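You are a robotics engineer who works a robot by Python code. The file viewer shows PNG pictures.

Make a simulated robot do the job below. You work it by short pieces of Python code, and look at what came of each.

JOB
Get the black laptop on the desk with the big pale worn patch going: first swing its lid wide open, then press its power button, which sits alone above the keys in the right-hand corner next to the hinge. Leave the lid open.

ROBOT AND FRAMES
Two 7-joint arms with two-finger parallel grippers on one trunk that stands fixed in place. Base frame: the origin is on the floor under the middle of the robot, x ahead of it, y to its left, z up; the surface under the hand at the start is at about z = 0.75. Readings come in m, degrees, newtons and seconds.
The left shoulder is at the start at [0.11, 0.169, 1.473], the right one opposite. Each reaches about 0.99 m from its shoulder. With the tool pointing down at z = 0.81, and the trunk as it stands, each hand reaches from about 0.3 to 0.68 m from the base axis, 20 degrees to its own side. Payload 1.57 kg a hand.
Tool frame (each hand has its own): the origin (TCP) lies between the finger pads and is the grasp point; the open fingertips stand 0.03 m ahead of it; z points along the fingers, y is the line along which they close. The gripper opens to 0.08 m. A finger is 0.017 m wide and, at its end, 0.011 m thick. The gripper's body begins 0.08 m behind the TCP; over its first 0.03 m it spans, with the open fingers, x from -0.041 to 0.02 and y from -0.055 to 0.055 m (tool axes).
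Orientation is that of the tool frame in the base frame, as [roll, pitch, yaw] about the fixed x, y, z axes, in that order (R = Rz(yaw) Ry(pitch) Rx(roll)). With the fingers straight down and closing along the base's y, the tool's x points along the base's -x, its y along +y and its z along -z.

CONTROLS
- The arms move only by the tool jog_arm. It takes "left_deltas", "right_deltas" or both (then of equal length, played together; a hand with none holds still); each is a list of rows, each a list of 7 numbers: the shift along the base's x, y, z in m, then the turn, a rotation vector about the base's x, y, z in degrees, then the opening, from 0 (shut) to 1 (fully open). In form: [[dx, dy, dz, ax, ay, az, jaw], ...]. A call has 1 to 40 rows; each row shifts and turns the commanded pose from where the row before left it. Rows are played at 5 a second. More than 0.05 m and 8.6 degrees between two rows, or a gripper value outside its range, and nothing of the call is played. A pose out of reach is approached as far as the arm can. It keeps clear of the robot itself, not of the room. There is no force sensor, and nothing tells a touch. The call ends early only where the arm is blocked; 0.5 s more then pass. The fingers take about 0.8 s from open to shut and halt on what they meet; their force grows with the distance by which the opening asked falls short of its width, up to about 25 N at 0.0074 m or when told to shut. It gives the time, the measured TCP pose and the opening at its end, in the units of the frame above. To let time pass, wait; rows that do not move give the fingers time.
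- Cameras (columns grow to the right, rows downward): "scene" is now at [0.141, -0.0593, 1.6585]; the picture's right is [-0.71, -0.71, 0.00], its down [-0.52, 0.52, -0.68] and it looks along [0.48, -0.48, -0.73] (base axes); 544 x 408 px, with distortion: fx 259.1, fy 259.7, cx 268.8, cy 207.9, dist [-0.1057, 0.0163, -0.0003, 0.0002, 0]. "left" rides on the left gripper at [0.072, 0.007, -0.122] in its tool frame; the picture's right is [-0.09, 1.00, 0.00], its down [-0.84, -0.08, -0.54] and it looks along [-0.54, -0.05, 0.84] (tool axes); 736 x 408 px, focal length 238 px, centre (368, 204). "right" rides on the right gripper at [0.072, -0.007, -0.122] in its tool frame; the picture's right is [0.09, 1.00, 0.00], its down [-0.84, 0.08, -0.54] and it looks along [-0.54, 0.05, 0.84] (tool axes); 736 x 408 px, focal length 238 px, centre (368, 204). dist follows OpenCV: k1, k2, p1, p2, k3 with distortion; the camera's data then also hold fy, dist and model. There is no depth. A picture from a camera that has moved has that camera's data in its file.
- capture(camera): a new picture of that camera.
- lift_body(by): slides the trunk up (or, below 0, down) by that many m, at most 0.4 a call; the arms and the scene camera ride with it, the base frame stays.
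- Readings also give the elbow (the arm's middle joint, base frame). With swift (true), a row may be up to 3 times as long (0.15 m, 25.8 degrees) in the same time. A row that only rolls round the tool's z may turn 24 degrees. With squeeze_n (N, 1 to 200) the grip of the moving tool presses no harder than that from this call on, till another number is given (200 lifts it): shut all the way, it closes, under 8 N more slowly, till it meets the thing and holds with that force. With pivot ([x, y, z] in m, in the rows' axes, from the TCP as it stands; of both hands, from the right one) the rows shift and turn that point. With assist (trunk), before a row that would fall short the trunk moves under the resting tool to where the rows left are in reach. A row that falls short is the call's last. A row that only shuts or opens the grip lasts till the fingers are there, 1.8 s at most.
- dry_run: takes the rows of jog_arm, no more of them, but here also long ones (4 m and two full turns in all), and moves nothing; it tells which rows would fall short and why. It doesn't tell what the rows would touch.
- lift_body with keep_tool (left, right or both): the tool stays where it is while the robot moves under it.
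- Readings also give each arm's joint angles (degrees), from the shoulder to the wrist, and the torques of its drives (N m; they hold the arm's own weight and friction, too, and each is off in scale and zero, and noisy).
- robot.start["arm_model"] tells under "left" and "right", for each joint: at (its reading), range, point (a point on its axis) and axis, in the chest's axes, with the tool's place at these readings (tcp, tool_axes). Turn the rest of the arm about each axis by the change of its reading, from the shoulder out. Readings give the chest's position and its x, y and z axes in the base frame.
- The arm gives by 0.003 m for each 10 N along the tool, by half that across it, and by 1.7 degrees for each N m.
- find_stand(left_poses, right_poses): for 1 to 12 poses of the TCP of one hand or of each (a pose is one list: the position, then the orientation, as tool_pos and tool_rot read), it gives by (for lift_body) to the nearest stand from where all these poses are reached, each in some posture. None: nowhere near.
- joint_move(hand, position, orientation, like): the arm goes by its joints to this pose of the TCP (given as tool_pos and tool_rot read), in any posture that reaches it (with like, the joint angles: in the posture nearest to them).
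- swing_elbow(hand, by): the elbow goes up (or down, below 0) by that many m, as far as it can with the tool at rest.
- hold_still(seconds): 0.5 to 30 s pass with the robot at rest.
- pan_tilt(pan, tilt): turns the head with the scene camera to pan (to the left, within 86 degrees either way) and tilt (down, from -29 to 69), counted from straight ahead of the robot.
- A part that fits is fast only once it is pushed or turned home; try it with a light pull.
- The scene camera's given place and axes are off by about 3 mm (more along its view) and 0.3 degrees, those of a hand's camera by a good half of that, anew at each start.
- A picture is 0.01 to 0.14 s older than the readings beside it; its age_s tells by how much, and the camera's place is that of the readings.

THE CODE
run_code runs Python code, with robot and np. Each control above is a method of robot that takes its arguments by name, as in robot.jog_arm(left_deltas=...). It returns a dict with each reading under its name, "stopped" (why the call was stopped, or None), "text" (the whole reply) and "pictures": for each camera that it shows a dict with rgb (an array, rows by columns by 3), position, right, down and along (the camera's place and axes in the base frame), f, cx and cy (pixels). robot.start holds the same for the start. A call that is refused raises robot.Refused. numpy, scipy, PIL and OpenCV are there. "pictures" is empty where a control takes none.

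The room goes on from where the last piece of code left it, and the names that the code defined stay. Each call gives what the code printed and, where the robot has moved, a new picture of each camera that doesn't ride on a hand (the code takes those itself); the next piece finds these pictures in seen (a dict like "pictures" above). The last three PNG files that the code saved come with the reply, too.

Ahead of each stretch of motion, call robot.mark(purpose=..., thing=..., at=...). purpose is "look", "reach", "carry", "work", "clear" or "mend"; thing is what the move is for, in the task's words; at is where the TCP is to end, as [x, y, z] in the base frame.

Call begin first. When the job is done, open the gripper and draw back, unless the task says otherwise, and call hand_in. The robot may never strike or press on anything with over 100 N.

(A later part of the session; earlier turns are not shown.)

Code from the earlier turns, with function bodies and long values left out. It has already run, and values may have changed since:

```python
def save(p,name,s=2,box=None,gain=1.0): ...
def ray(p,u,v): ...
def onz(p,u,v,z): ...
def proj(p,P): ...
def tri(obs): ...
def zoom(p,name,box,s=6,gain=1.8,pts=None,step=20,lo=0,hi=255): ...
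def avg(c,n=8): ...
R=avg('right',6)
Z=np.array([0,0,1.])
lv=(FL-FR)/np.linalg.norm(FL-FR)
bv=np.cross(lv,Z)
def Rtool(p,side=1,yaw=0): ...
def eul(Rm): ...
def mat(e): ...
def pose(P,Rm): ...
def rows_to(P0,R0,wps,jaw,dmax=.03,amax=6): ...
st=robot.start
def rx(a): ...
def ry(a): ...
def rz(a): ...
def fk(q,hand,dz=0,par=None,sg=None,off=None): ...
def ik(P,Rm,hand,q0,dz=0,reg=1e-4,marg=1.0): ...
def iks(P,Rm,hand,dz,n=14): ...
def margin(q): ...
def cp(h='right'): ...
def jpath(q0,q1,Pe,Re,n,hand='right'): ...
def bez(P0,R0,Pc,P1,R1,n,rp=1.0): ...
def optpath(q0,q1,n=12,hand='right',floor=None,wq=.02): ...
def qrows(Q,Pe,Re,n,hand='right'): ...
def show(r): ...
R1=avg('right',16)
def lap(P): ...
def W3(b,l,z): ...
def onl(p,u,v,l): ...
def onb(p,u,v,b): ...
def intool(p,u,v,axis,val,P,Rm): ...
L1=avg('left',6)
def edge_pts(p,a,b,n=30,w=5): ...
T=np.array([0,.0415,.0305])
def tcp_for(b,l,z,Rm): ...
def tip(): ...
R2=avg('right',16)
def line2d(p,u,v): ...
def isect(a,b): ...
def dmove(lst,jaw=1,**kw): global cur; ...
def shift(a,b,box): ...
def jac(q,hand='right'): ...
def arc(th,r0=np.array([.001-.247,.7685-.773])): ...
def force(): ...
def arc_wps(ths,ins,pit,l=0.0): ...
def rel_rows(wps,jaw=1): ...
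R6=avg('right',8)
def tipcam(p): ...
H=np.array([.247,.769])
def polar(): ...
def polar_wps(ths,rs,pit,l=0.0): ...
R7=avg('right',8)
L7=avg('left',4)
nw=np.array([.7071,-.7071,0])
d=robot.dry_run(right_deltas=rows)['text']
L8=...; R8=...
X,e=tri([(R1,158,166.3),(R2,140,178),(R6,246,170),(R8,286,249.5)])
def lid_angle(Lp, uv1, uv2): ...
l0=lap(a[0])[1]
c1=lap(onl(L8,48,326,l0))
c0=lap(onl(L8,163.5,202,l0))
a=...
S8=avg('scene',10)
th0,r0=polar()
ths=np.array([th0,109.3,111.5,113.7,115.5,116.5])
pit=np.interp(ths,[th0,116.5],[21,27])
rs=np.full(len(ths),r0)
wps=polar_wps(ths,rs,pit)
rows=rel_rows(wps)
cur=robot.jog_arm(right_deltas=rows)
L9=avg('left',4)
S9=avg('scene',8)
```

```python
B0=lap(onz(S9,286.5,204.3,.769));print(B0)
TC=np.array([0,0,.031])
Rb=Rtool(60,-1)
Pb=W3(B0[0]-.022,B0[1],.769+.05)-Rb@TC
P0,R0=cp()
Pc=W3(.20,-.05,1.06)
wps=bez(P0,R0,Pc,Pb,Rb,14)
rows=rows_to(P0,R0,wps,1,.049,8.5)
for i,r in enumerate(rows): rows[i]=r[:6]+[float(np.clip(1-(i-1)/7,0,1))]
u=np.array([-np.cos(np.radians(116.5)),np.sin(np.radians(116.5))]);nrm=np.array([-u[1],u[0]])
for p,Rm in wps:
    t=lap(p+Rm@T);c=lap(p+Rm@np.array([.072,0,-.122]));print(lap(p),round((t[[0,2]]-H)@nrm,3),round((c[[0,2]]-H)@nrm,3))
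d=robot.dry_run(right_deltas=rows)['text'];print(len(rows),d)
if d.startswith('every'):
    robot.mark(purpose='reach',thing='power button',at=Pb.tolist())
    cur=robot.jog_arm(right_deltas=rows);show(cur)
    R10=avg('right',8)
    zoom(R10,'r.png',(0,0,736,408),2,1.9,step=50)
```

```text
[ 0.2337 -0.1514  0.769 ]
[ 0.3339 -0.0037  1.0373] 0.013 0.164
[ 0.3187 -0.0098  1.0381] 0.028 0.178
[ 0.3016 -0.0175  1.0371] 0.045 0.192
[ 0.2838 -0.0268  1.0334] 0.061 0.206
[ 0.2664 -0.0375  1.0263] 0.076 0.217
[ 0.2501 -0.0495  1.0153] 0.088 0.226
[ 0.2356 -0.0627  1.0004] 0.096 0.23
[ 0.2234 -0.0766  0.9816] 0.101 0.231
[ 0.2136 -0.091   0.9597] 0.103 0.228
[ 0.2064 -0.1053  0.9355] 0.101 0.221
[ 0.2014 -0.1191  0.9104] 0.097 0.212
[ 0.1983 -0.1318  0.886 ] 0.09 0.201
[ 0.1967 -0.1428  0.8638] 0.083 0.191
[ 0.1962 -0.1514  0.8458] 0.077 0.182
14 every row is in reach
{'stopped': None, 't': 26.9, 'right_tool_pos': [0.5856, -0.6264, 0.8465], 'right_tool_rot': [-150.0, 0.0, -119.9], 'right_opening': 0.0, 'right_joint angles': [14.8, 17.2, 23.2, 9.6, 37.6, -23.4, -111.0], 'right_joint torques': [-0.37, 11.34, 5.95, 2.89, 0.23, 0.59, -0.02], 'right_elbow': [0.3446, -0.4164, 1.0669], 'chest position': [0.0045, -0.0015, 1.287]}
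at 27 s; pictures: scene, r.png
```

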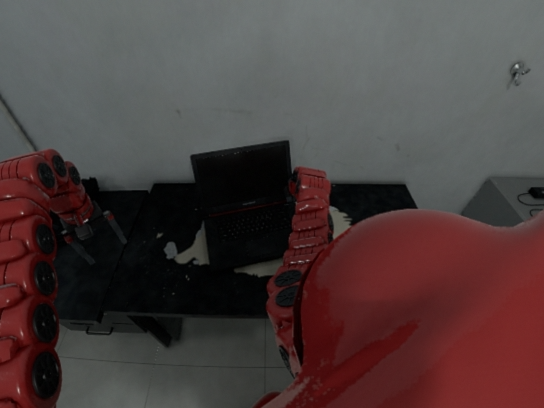

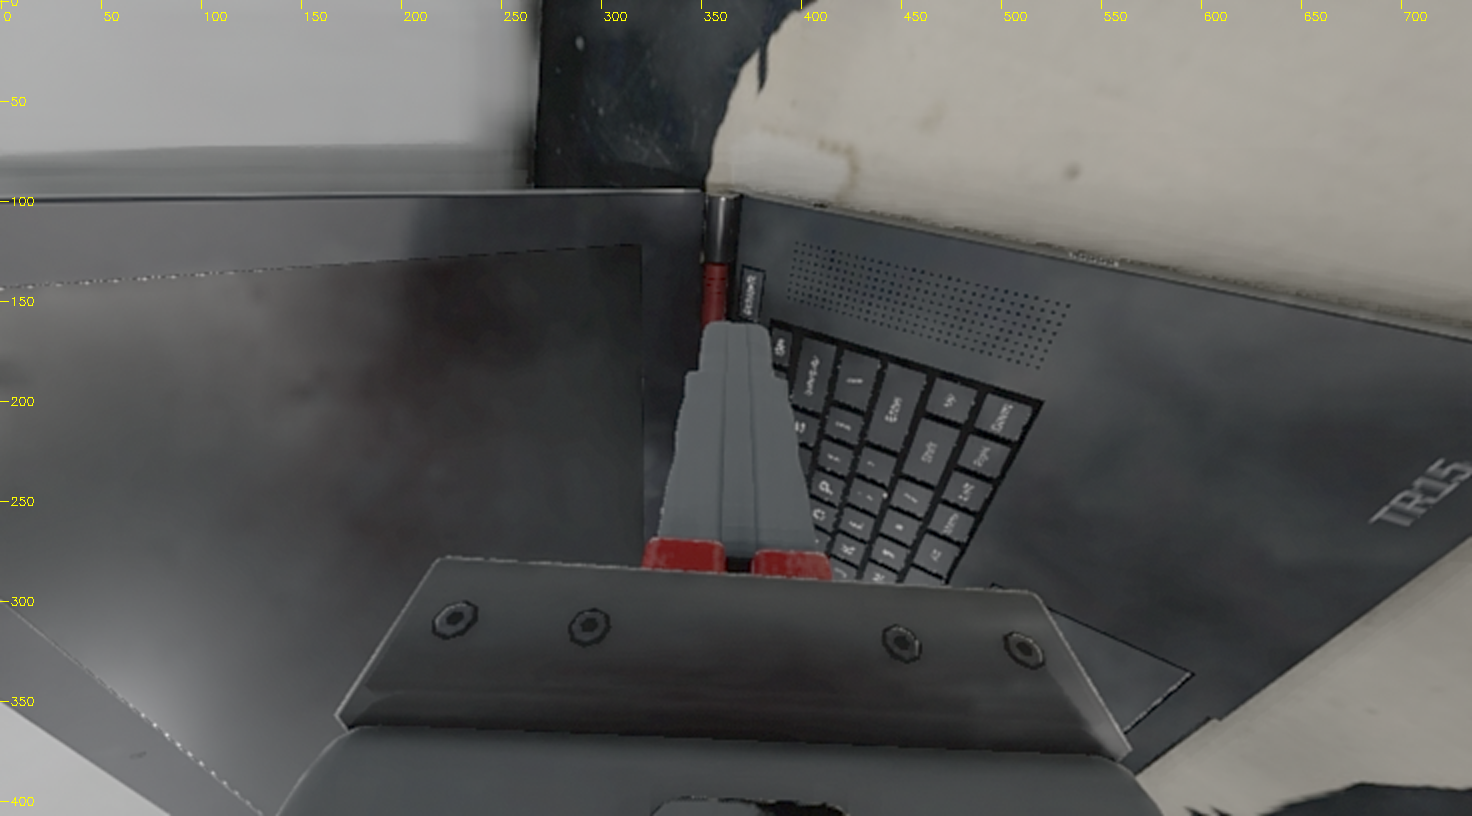

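```python
R10=avg('right',14)
zoom(R10,'r.png',(335,90,425,200),10,1.4,hi=130,step=10)
for nm,uv in[('btn back-right',(372,134.5)),('btn front-right',(381.3,136)),('btn front-left',(377.5,161)),('btn text',(374,146)),('key corner',(385.3,159.3)),('key front corner',(521.5,201)),('hinge front',(368,115)),('red end',(358,131)),('deck edge',(420,105.5))]:
    print(nm,lap(onz(R10,*uv,.769)))
print(lap(R10['position']))
for nm,o in[('pad corner',[(R10,596,337),(R7,743-150+0,109+0)]),]: pass
a=tri([(R10,596,337),(R6,593,110.5)]);print('pad FR',lap(a[0]),a[1])
a=tri([(R10,495,292.5),(R7,670,117)]);print('pad BR',lap(a[0]),a[1])
a=tri([(R10,447,204),(R7,640,10)]);print('enter',lap(a[0]),a[1])
a=tri([(R10,465,225.5),(R7,654,30)]);print('shift',lap(a[0]),a[1])
a=tri([(R10,467,276.5),(R7,633.5,106.5)]);print('alt',lap(a[0]),a[1])
```

```text
btn back-right [ 0.2361 -0.1622  0.769 ]
btn front-right [ 0.227 -0.163  0.769]
btn front-left [ 0.2277 -0.1397  0.769 ]
btn text [ 0.2329 -0.1526  0.769 ]
key corner [ 0.2202 -0.1435  0.769 ]
key front corner [ 0.1094 -0.143   0.769 ]
hinge front [ 0.2419 -0.1777  0.769 ]
red end [ 0.2507 -0.1621  0.769 ]
deck edge [ 0.1982 -0.1928  0.769 ]
[ 0.1394 -0.2238  0.9546]
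pad FR [ 0.0204 -0.0517  0.7698] [array([-0.5,  0.3]), array([ 0.8, -0.5])]
pad BR [ 0.0944 -0.0532  0.7711] [array([ 0.9, -0.3]), array([-1.8,  0.5])]
enter [ 0.1577 -0.122   0.7713] [array([-0.1,  0.1]), array([ 0.1, -0.1])]
shift [ 0.1386 -0.1081  0.7714] [array([-0.2,  0.1]), array([ 0.4, -0.2])]
alt [ 0.1206 -0.0557  0.7704] [array([0., 0.]), array([-0.1,  0. ])]
at 27 s; pictures: r.png
```

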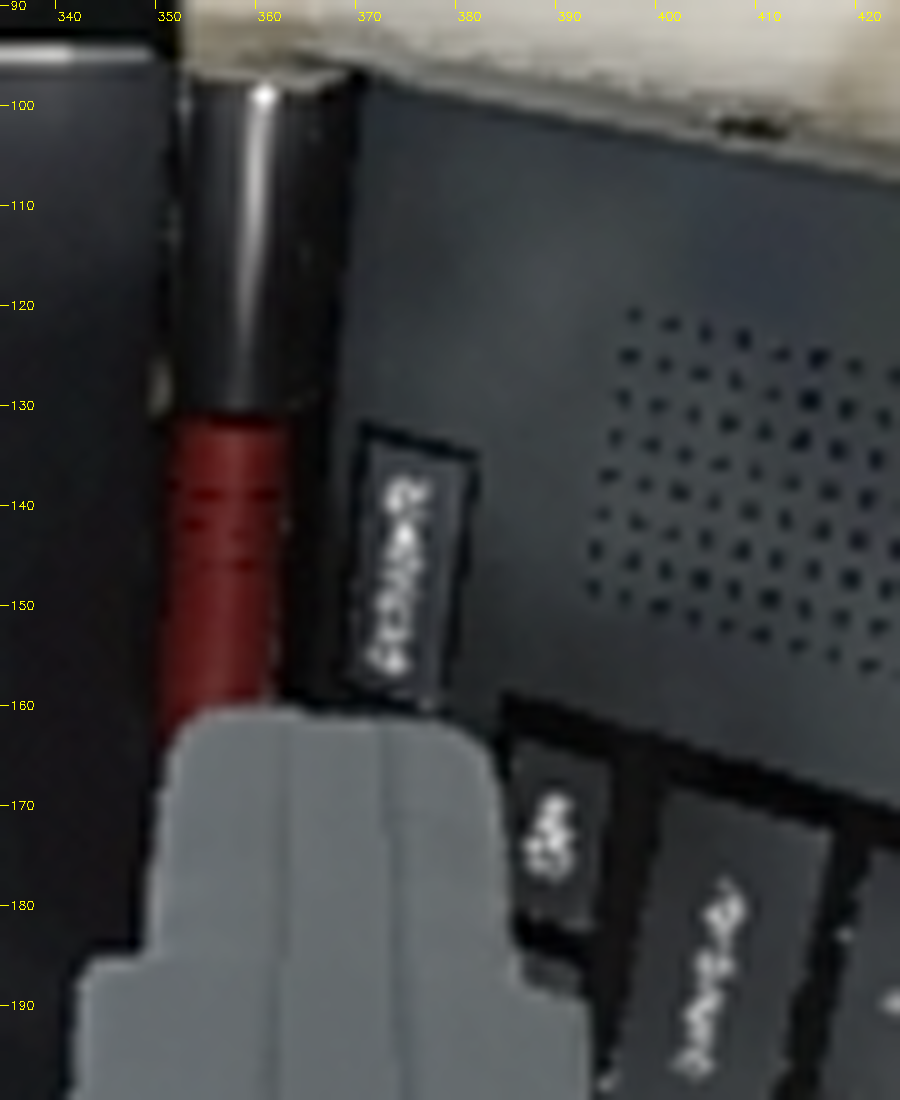

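```python
def camtool(p):
    # tool pose implied by the camera's own data and its mount
    Rc=np.c_[p['right'],p['down'],p['along']];Rt=Rc@MNT.T
    return np.array(p['position'])-Rt@np.array([.072,-.007,-.122]),Rt
MNT=np.mean([mat(st['right_tool_rot']).T@np.c_[R['right'],R['down'],R['along']],cp()[1].T@np.c_[R10['right'],R10['down'],R10['along']]],0)
U,_,Vt=np.linalg.svd(MNT);MNT=U@Vt;print(MNT)
Pt,Rt=camtool(R10);print(Pt-cp()[0])
for uv in[(358,160.3),(353,162),(351.2,166),(368,161),(377,161.5),(380.5,162.7),(383,165.5),(384.2,170),(386,184),(393,190)]:
    print(uv,intool(R10,*uv,0,.0085,Pt,Rt))
for z in(.769,.771,.772):print(z,lap(onz(R10,374.6,147,z)),lap(onz(R10,376.3,134.3,z)),lap(onz(R10,370.3,146,z)),lap(onz(R10,379.6,147.5,z)))
BT=lap(onz(R10,374.8,147,.771))
C=np.array([0,.0098,.0295]);Rp=Rtool(45,-1)
Ph=W3(BT[0],BT[1],.771+.007)-Rp@C
P0,R0=cp();wps=bez(P0,R0,(P0+Ph)/2+Z*.012,Ph,Rp,7)
rows=rows_to(P0,R0,wps,0,.049,8.5);d=robot.dry_run(right_deltas=rows)['text'];print(d)
if d.startswith('every'):
    robot.mark(purpose='reach',thing='power button',at=Ph.tolist())
    cur=robot.jog_arm(right_deltas=rows);show(cur)
    R11=avg('right',10)
    Pt,Rt=camtool(R11);c=lap(Pt+Rt@C);print('contact pt',c,lap(cp()[0]+cp()[1]@C))
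    pts=proj(R11,[W3(c[0],c[1]+s,.771) for s in(-.0085,0,.0085)]+[Pt+Rt@(C+[.0085,0,0])])
    zoom(R11,'r.png',(335,100,445,210),9,1.4,hi=130,step=10,pts=pts)
```

```text
[[ 0.0909 -0.8366 -0.5402]
 [ 0.9959  0.0766  0.049 ]
 [ 0.0003 -0.5424  0.8401]]
[-0.0009  0.0001 -0.0011]
(358, 160.3) [ 0.0085 -0.0081  0.0309]
(353, 162) [ 0.0085 -0.0114  0.0272]
(351.2, 166) [ 0.0085 -0.0122  0.0205]
(368, 161) [ 0.0085 -0.0013  0.0312]
(377, 161.5) [0.0085 0.005  0.0316]
(380.5, 162.7) [0.0085 0.0073 0.0301]
(383, 165.5) [0.0085 0.0088 0.0257]
(384.2, 170) [0.0085 0.0092 0.0186]
(386, 184) [ 0.0085  0.0092 -0.0005]
(393, 190) [ 0.0085  0.0127 -0.007 ]
0.769 [ 0.2322 -0.1519  0.769 ] [ 0.2319 -0.1634  0.769 ] [ 0.2367 -0.1517  0.769 ] [ 0.2272 -0.1527  0.769 ]
0.771 [ 0.2312 -0.1526  0.771 ] [ 0.2309 -0.164   0.771 ] [ 0.2356 -0.1524  0.771 ] [ 0.2263 -0.1534  0.771 ]
0.772 [ 0.2307 -0.153   0.772 ] [ 0.2304 -0.1644  0.772 ] [ 0.2351 -0.1528  0.772 ] [ 0.2258 -0.1538  0.772 ]
every row is in reach
{'stopped': None, 't': 29.0, 'right_tool_pos': [0.604, -0.64, 0.8067], 'right_tool_rot': [-135.1, 0.2, -119.8], 'right_opening': 0.0, 'right_joint angles': [22.0, 14.4, 18.0, 9.7, 44.4, -15.5, -117.2], 'right_joint torques': [-0.61, 12.23, 5.46, 3.46, 0.46, 0.73, 0.04], 'right_elbow': [0.3143, -0.4109, 1.0076], 'chest position': [0.0044, -0.0015, 1.287]}
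contact pt [ 0.23   -0.1543  0.7769] [ 0.2317 -0.1539  0.7789]
at 29 s; pictures: scene, r.png
```

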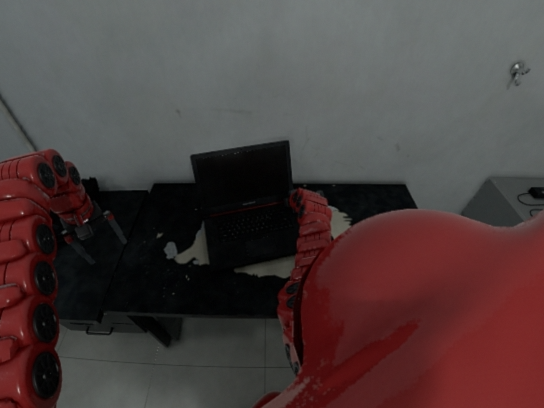

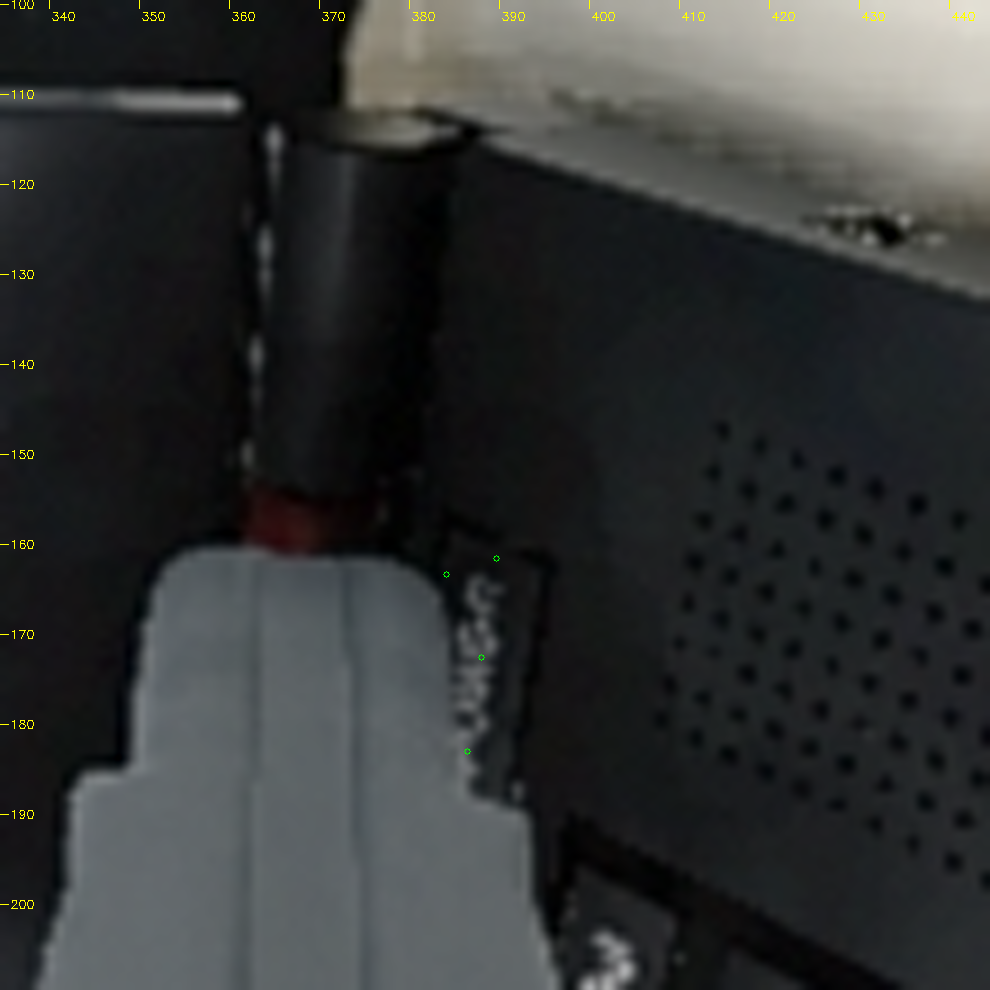

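```python
a=tri([(R10,370.5,132.3),(R11,384,157.3)]);print(lap(a[0]),a[1])
a=tri([(R10,382,135),(R11,395.7,161.3)]);print(lap(a[0]),a[1])
print('button in R11',lap(onz(R11,387.8,174.5,.7705)))
T=np.array([0,.008,.0293]);tau0=np.array(cur['right_joint torques'])
robot.mark(purpose='work',thing='power button',at=(cp()[0]-Z*.011+lv*.0017-bv*.001).tolist())
dmove([(-.0006,.001,-.003),(-.0004,.0007,-.003),(0,0,-.002),(0,0,-.0015),(0,0,-.001)],jaw=0)
f=force();print('force',f)
n=0
while -f[2]<5 and n<2:
    dmove([(0,0,-.0015)],jaw=0);f=force();print('force',f);n+=1
R12=robot.capture(camera='right')['pictures']['right']
robot.mark(purpose='clear',thing='power button',at=(cp()[0]+Z*.03-bv*.015).tolist())
dmove([(0,0,0),(0,0,0),(0,0,.004),(-.004,0,.009),(-.007,0,.011),(-.004,0,.006)],jaw=0)
R13=avg('right',3)
zoom(R12,'r.png',(335,100,445,210),8,1.4,hi=130,step=10)
zoom(R13,'r2.png',(0,0,736,408),2,1.6,step=50)
```

```text
[ 0.2377 -0.1633  0.7688] [array([0.2, 0.6]), array([-0.2, -0.7])]
[ 0.2262 -0.1641  0.7694] [array([0. , 0.1]), array([-0.1, -0.1])]
button in R11 [ 0.2303 -0.1525  0.7705]
{'stopped': None, 't': 30.1, 'right_tool_pos': [0.6038, -0.6385, 0.7969], 'right_tool_rot': [-135.0, 0.2, -119.8], 'right_opening': 0.0, 'right_joint angles': [22.4, 14.4, 17.3, 9.3, 44.3, -14.9, -118.2], 'right_joint torques': [-0.4, 6.12, 2.44, -0.69, 0.26, -1.64, -0.01], 'right_elbow': [0.3182, -0.4074, 1.0052], 'chest position': [0.0043, -0.0021, 1.2877]}
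tip [ 0.232  -0.1527  0.7705]
force [-0.8811  1.3675 -2.5667]
{'stopped': None, 't': 30.5, 'right_tool_pos': [0.6037, -0.6385, 0.7967], 'right_tool_rot': [-134.8, 0.2, -119.7], 'right_opening': 0.0, 'right_joint angles': [22.5, 14.4, 17.2, 9.3, 44.3, -14.8, -118.4], 'right_joint torques': [-0.6, 2.75, 1.22, -2.6, 0.2, -3.21, 0.0], 'right_elbow': [0.3182, -0.4074, 1.0052], 'chest position': [0.0039, -0.0018, 1.2877]}
tip [ 0.232  -0.1527  0.7704]
force [-3.0911  2.4561 -2.7336]
{'stopped': None, 't': 31.1, 'right_tool_pos': [0.6031, -0.637, 0.7965], 'right_tool_rot': [-134.8, 0.1, -119.8], 'right_opening': 0.0, 'right_joint angles': [22.7, 14.6, 17.0, 9.1, 44.2, -14.7, -118.9], 'right_joint torques': [-1.35, -0.66, 0.04, -5.16, -0.01, -3.63, 0.07], 'right_elbow': [0.3197, -0.4089, 1.0044], 'chest position': [0.0012, 0.0013, 1.2878]}
tip [ 0.2307 -0.1518  0.7702]
force [-1.4674  2.5521 -5.473 ]
{'stopped': None, 't': 32.8, 'right_tool_pos': [0.5892, -0.6299, 0.8224], 'right_tool_rot': [-135.1, 0.2, -119.9], 'right_opening': 0.0, 'right_joint angles': [21.3, 12.1, 20.2, 13.0, 45.3, -17.4, -109.1], 'right_joint torques': [-0.13, 11.36, 6.19, 3.06, 0.49, 0.71, -0.03], 'right_elbow': [0.294, -0.4085, 1.0039], 'chest position': [0.005, -0.0019, 1.2869]}
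tip [ 0.215  -0.1526  0.796 ]
at 33 s; pictures: scene, r.png, r2.png
```

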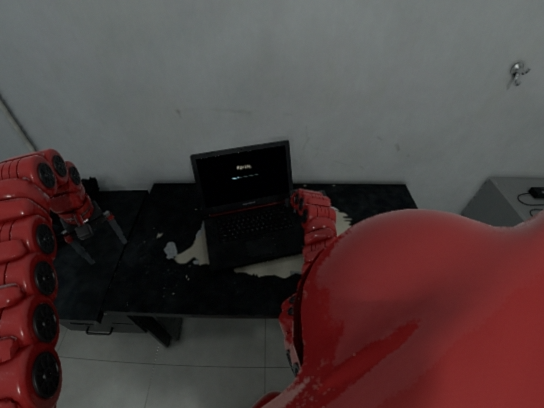

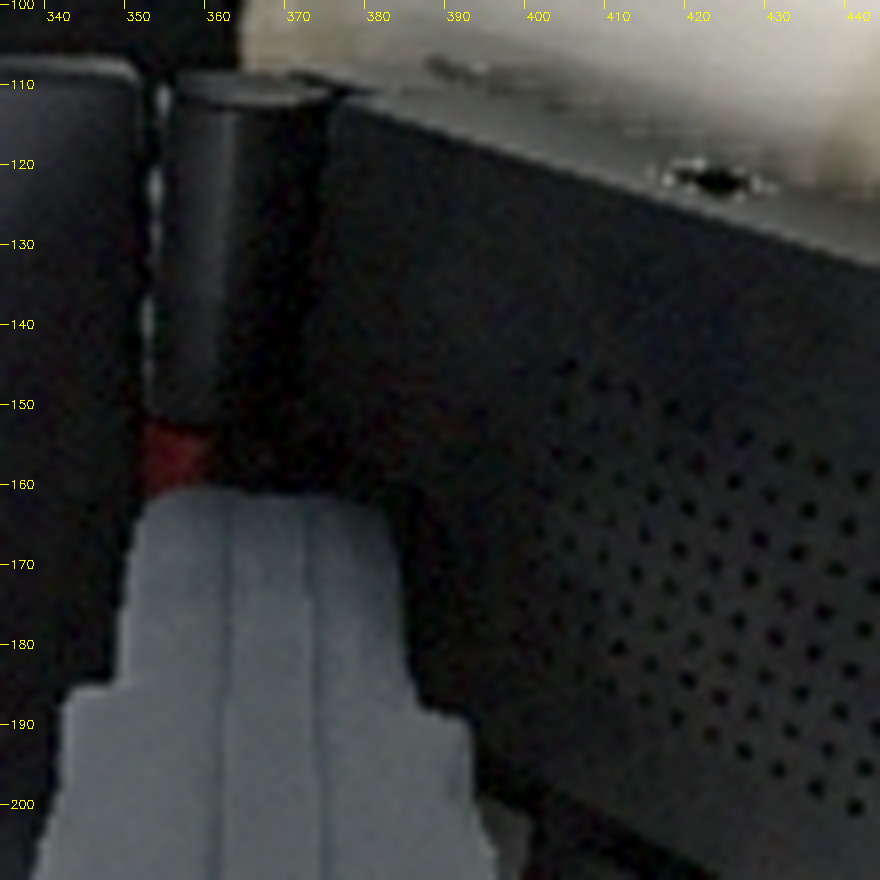

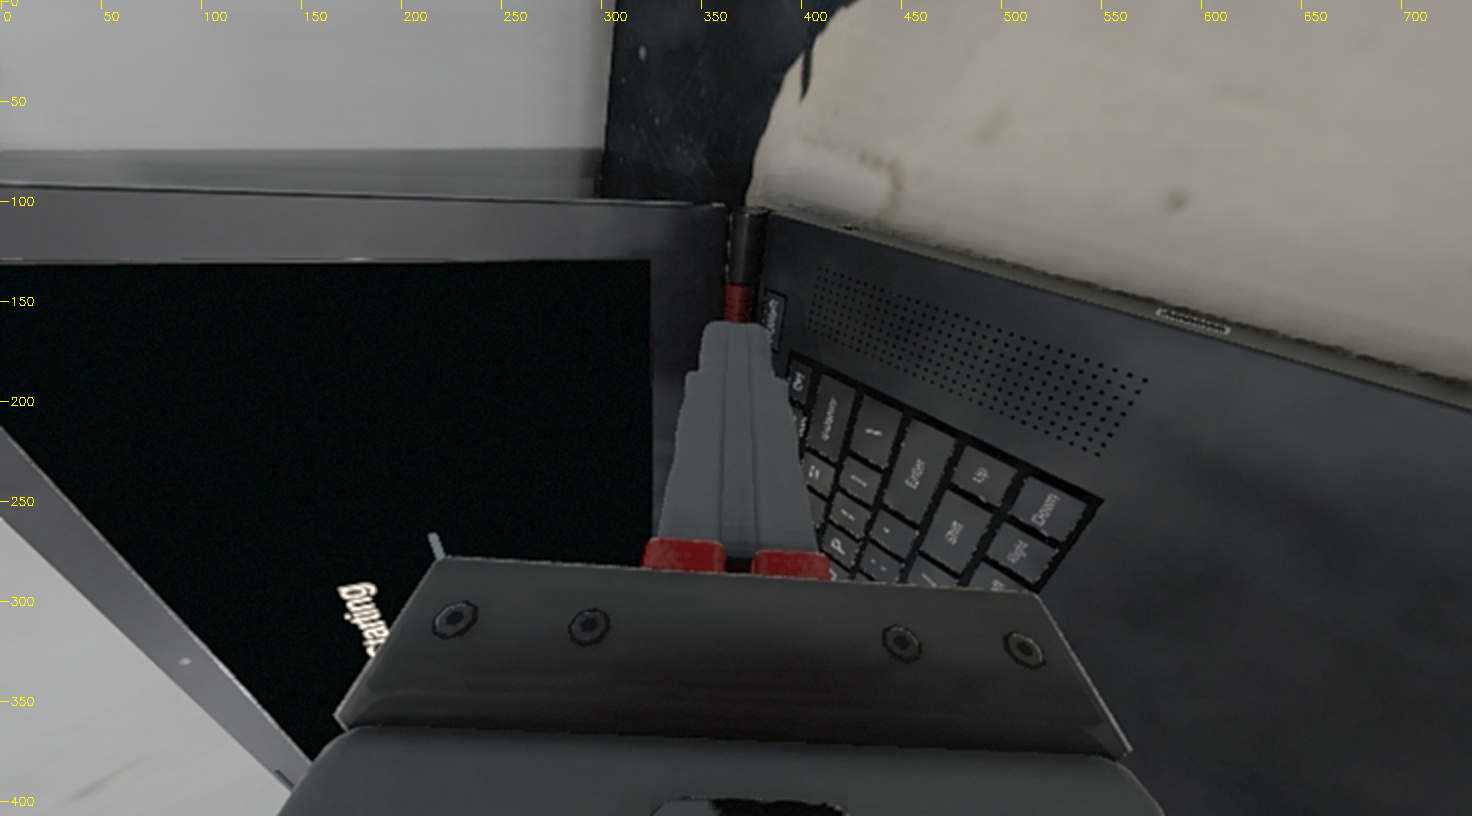

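```python
P0,R0=cp();Pe=W3(.08,-.21,.94)
wps=bez(P0,R0,(P0+Pe)/2+lv*.02,Pe,R0,9)
rows=rows_to(P0,R0,wps,0,.049,8.5)
for i,r in enumerate(rows): rows[i]=r[:6]+[float(np.clip((i-1)/5,0,1))]
d=robot.dry_run(right_deltas=rows)['text'];print(d)
if d.startswith('every'):
    robot.mark(purpose='clear',thing='laptop',at=Pe.tolist())
    cur=robot.jog_arm(right_deltas=rows);show(cur)
    robot.hold_still(seconds=3)
    S14=avg('scene',5);L14=avg('left',3);R14=avg('right',3)
    zoom(S14,'s.png',(170,120,350,290),6,1.5,step=20)
    zoom(R14,'r.png',(0,0,736,408),2,1.5,step=50)
    zoom(L14,'l.png',(0,0,368,408),2,1.5,step=20)
    print('base shift px',shift(L1,L14,(191,128,204,148)),'desk',shift(L1,L14,(225,60,300,185)),'lid corner',shift(L9,L14,(40,335,95,356)))
    a=tri([(L14,72,349.5),(S14,190.3,154.5)]);c=lap(a[0]);print(c,a[1],np.degrees(np.arctan2(c[2]-.773,-(c[0]-.247))))
```

```text
every row is in reach
{'stopped': None, 't': 35.2, 'right_tool_pos': [0.4573, -0.621, 0.9385], 'right_tool_rot': [-134.9, 0.2, -119.9], 'right_opening': 0.08, 'right_joint angles': [45.2, 7.7, 29.5, 25.9, 66.6, -24.7, -91.6], 'right_joint torques': [-0.23, 9.82, 4.14, 1.84, 0.12, 1.0, -0.02], 'right_elbow': [0.1458, -0.4367, 1.0524], 'chest position': [0.0036, -0.0014, 1.2863]}
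base shift px [0.0685 0.0116] desk [ 0.2477 -0.1456] lid corner [0.335  0.0884]
[0.3633 0.1909 0.9973] [array([-0.3,  1.5]), array([0.3, 0.3])] 117.4141394806802
at 38 s; pictures: scene, s.png, r.png, l.png
```

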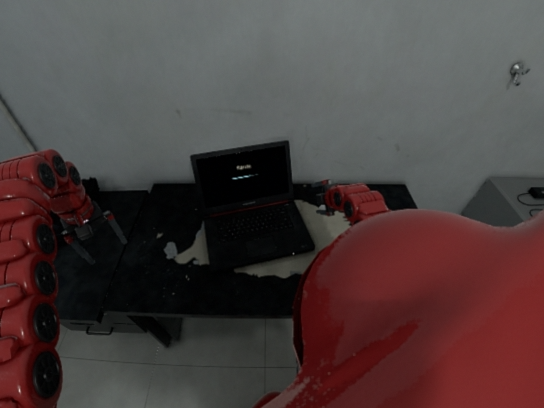

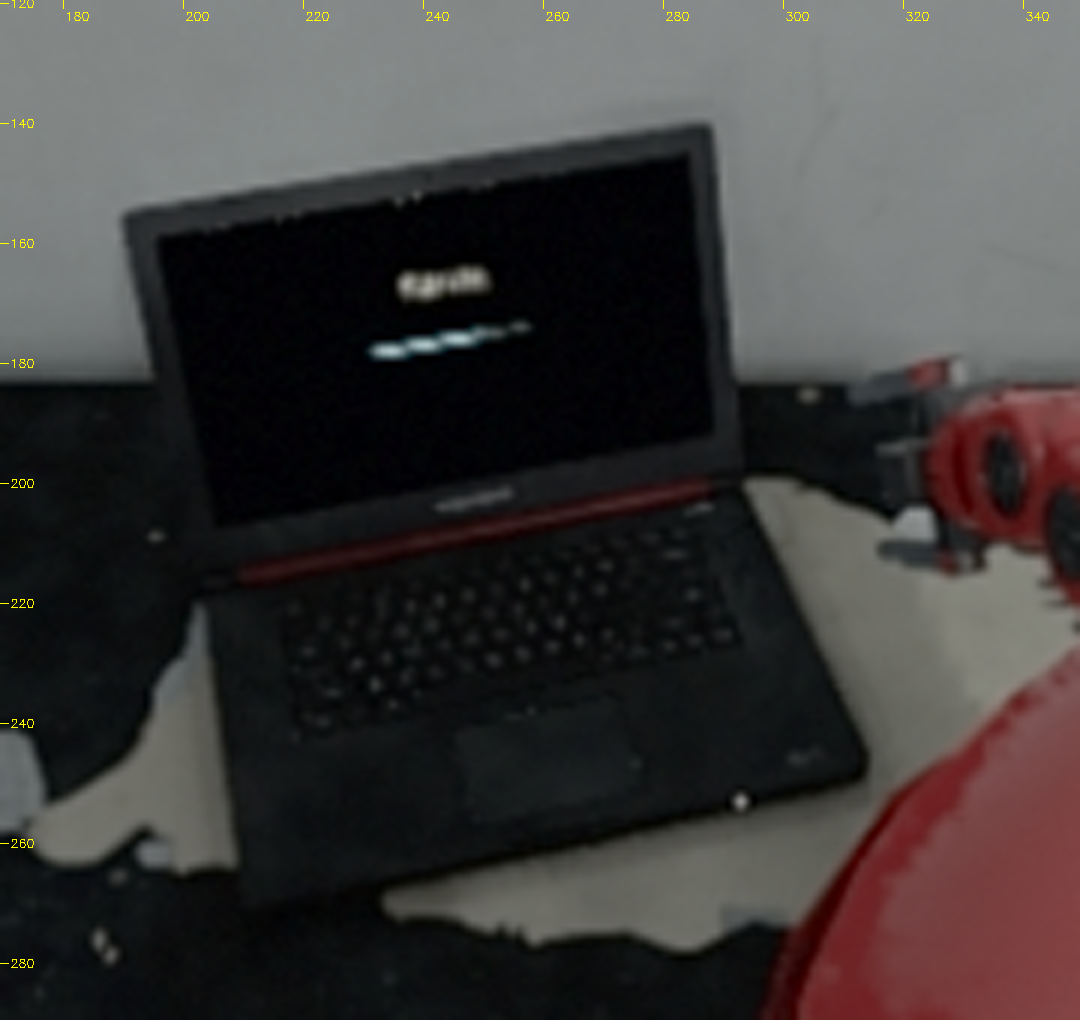

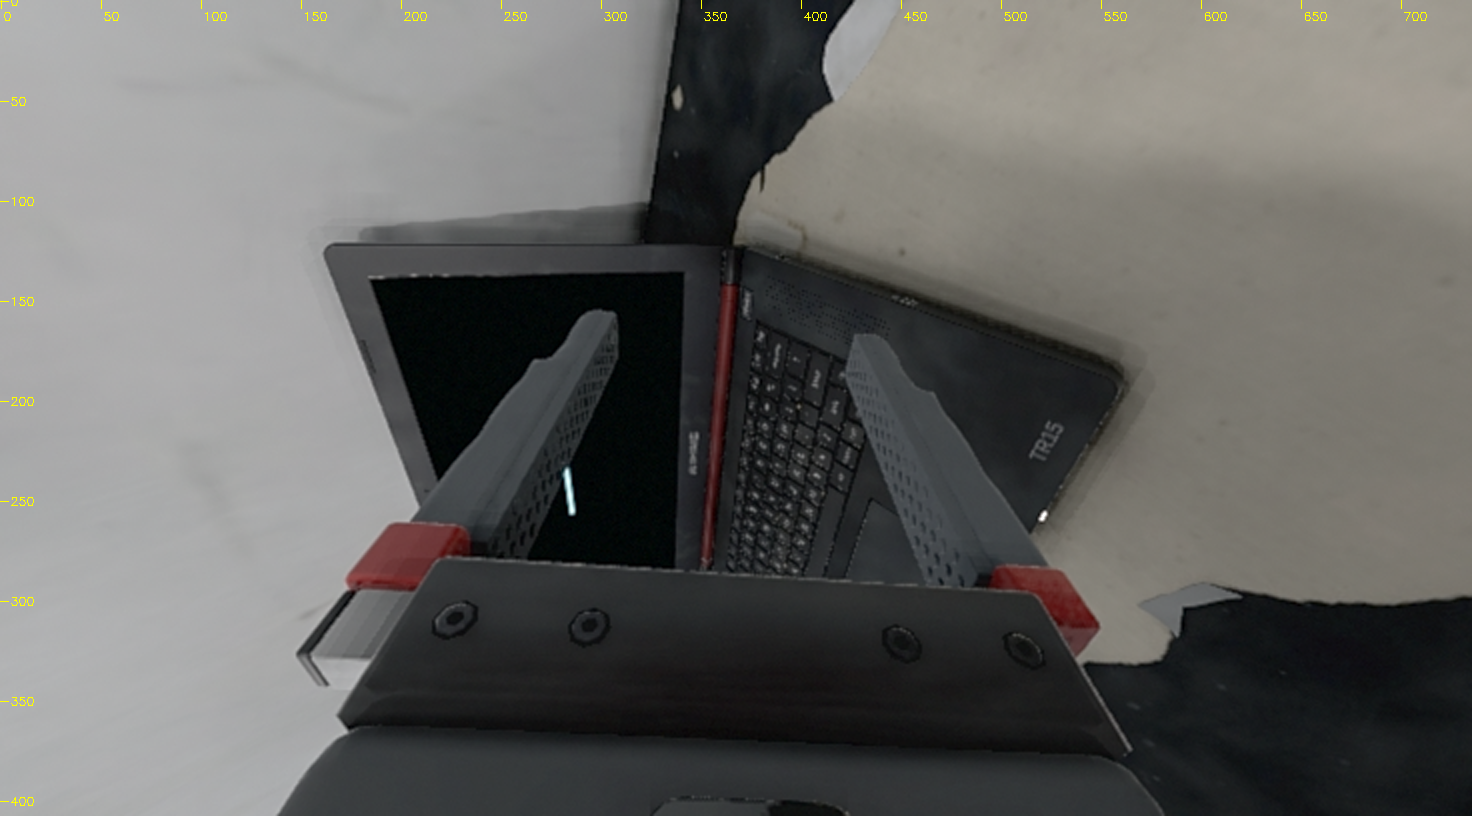

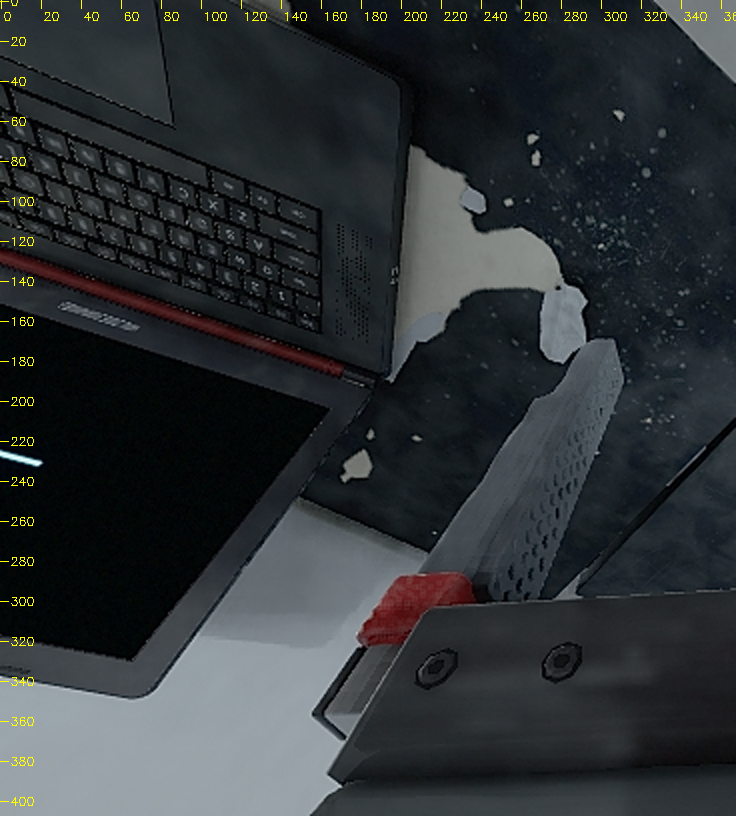

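Request:
hand_in()

```text
Handed in.
```

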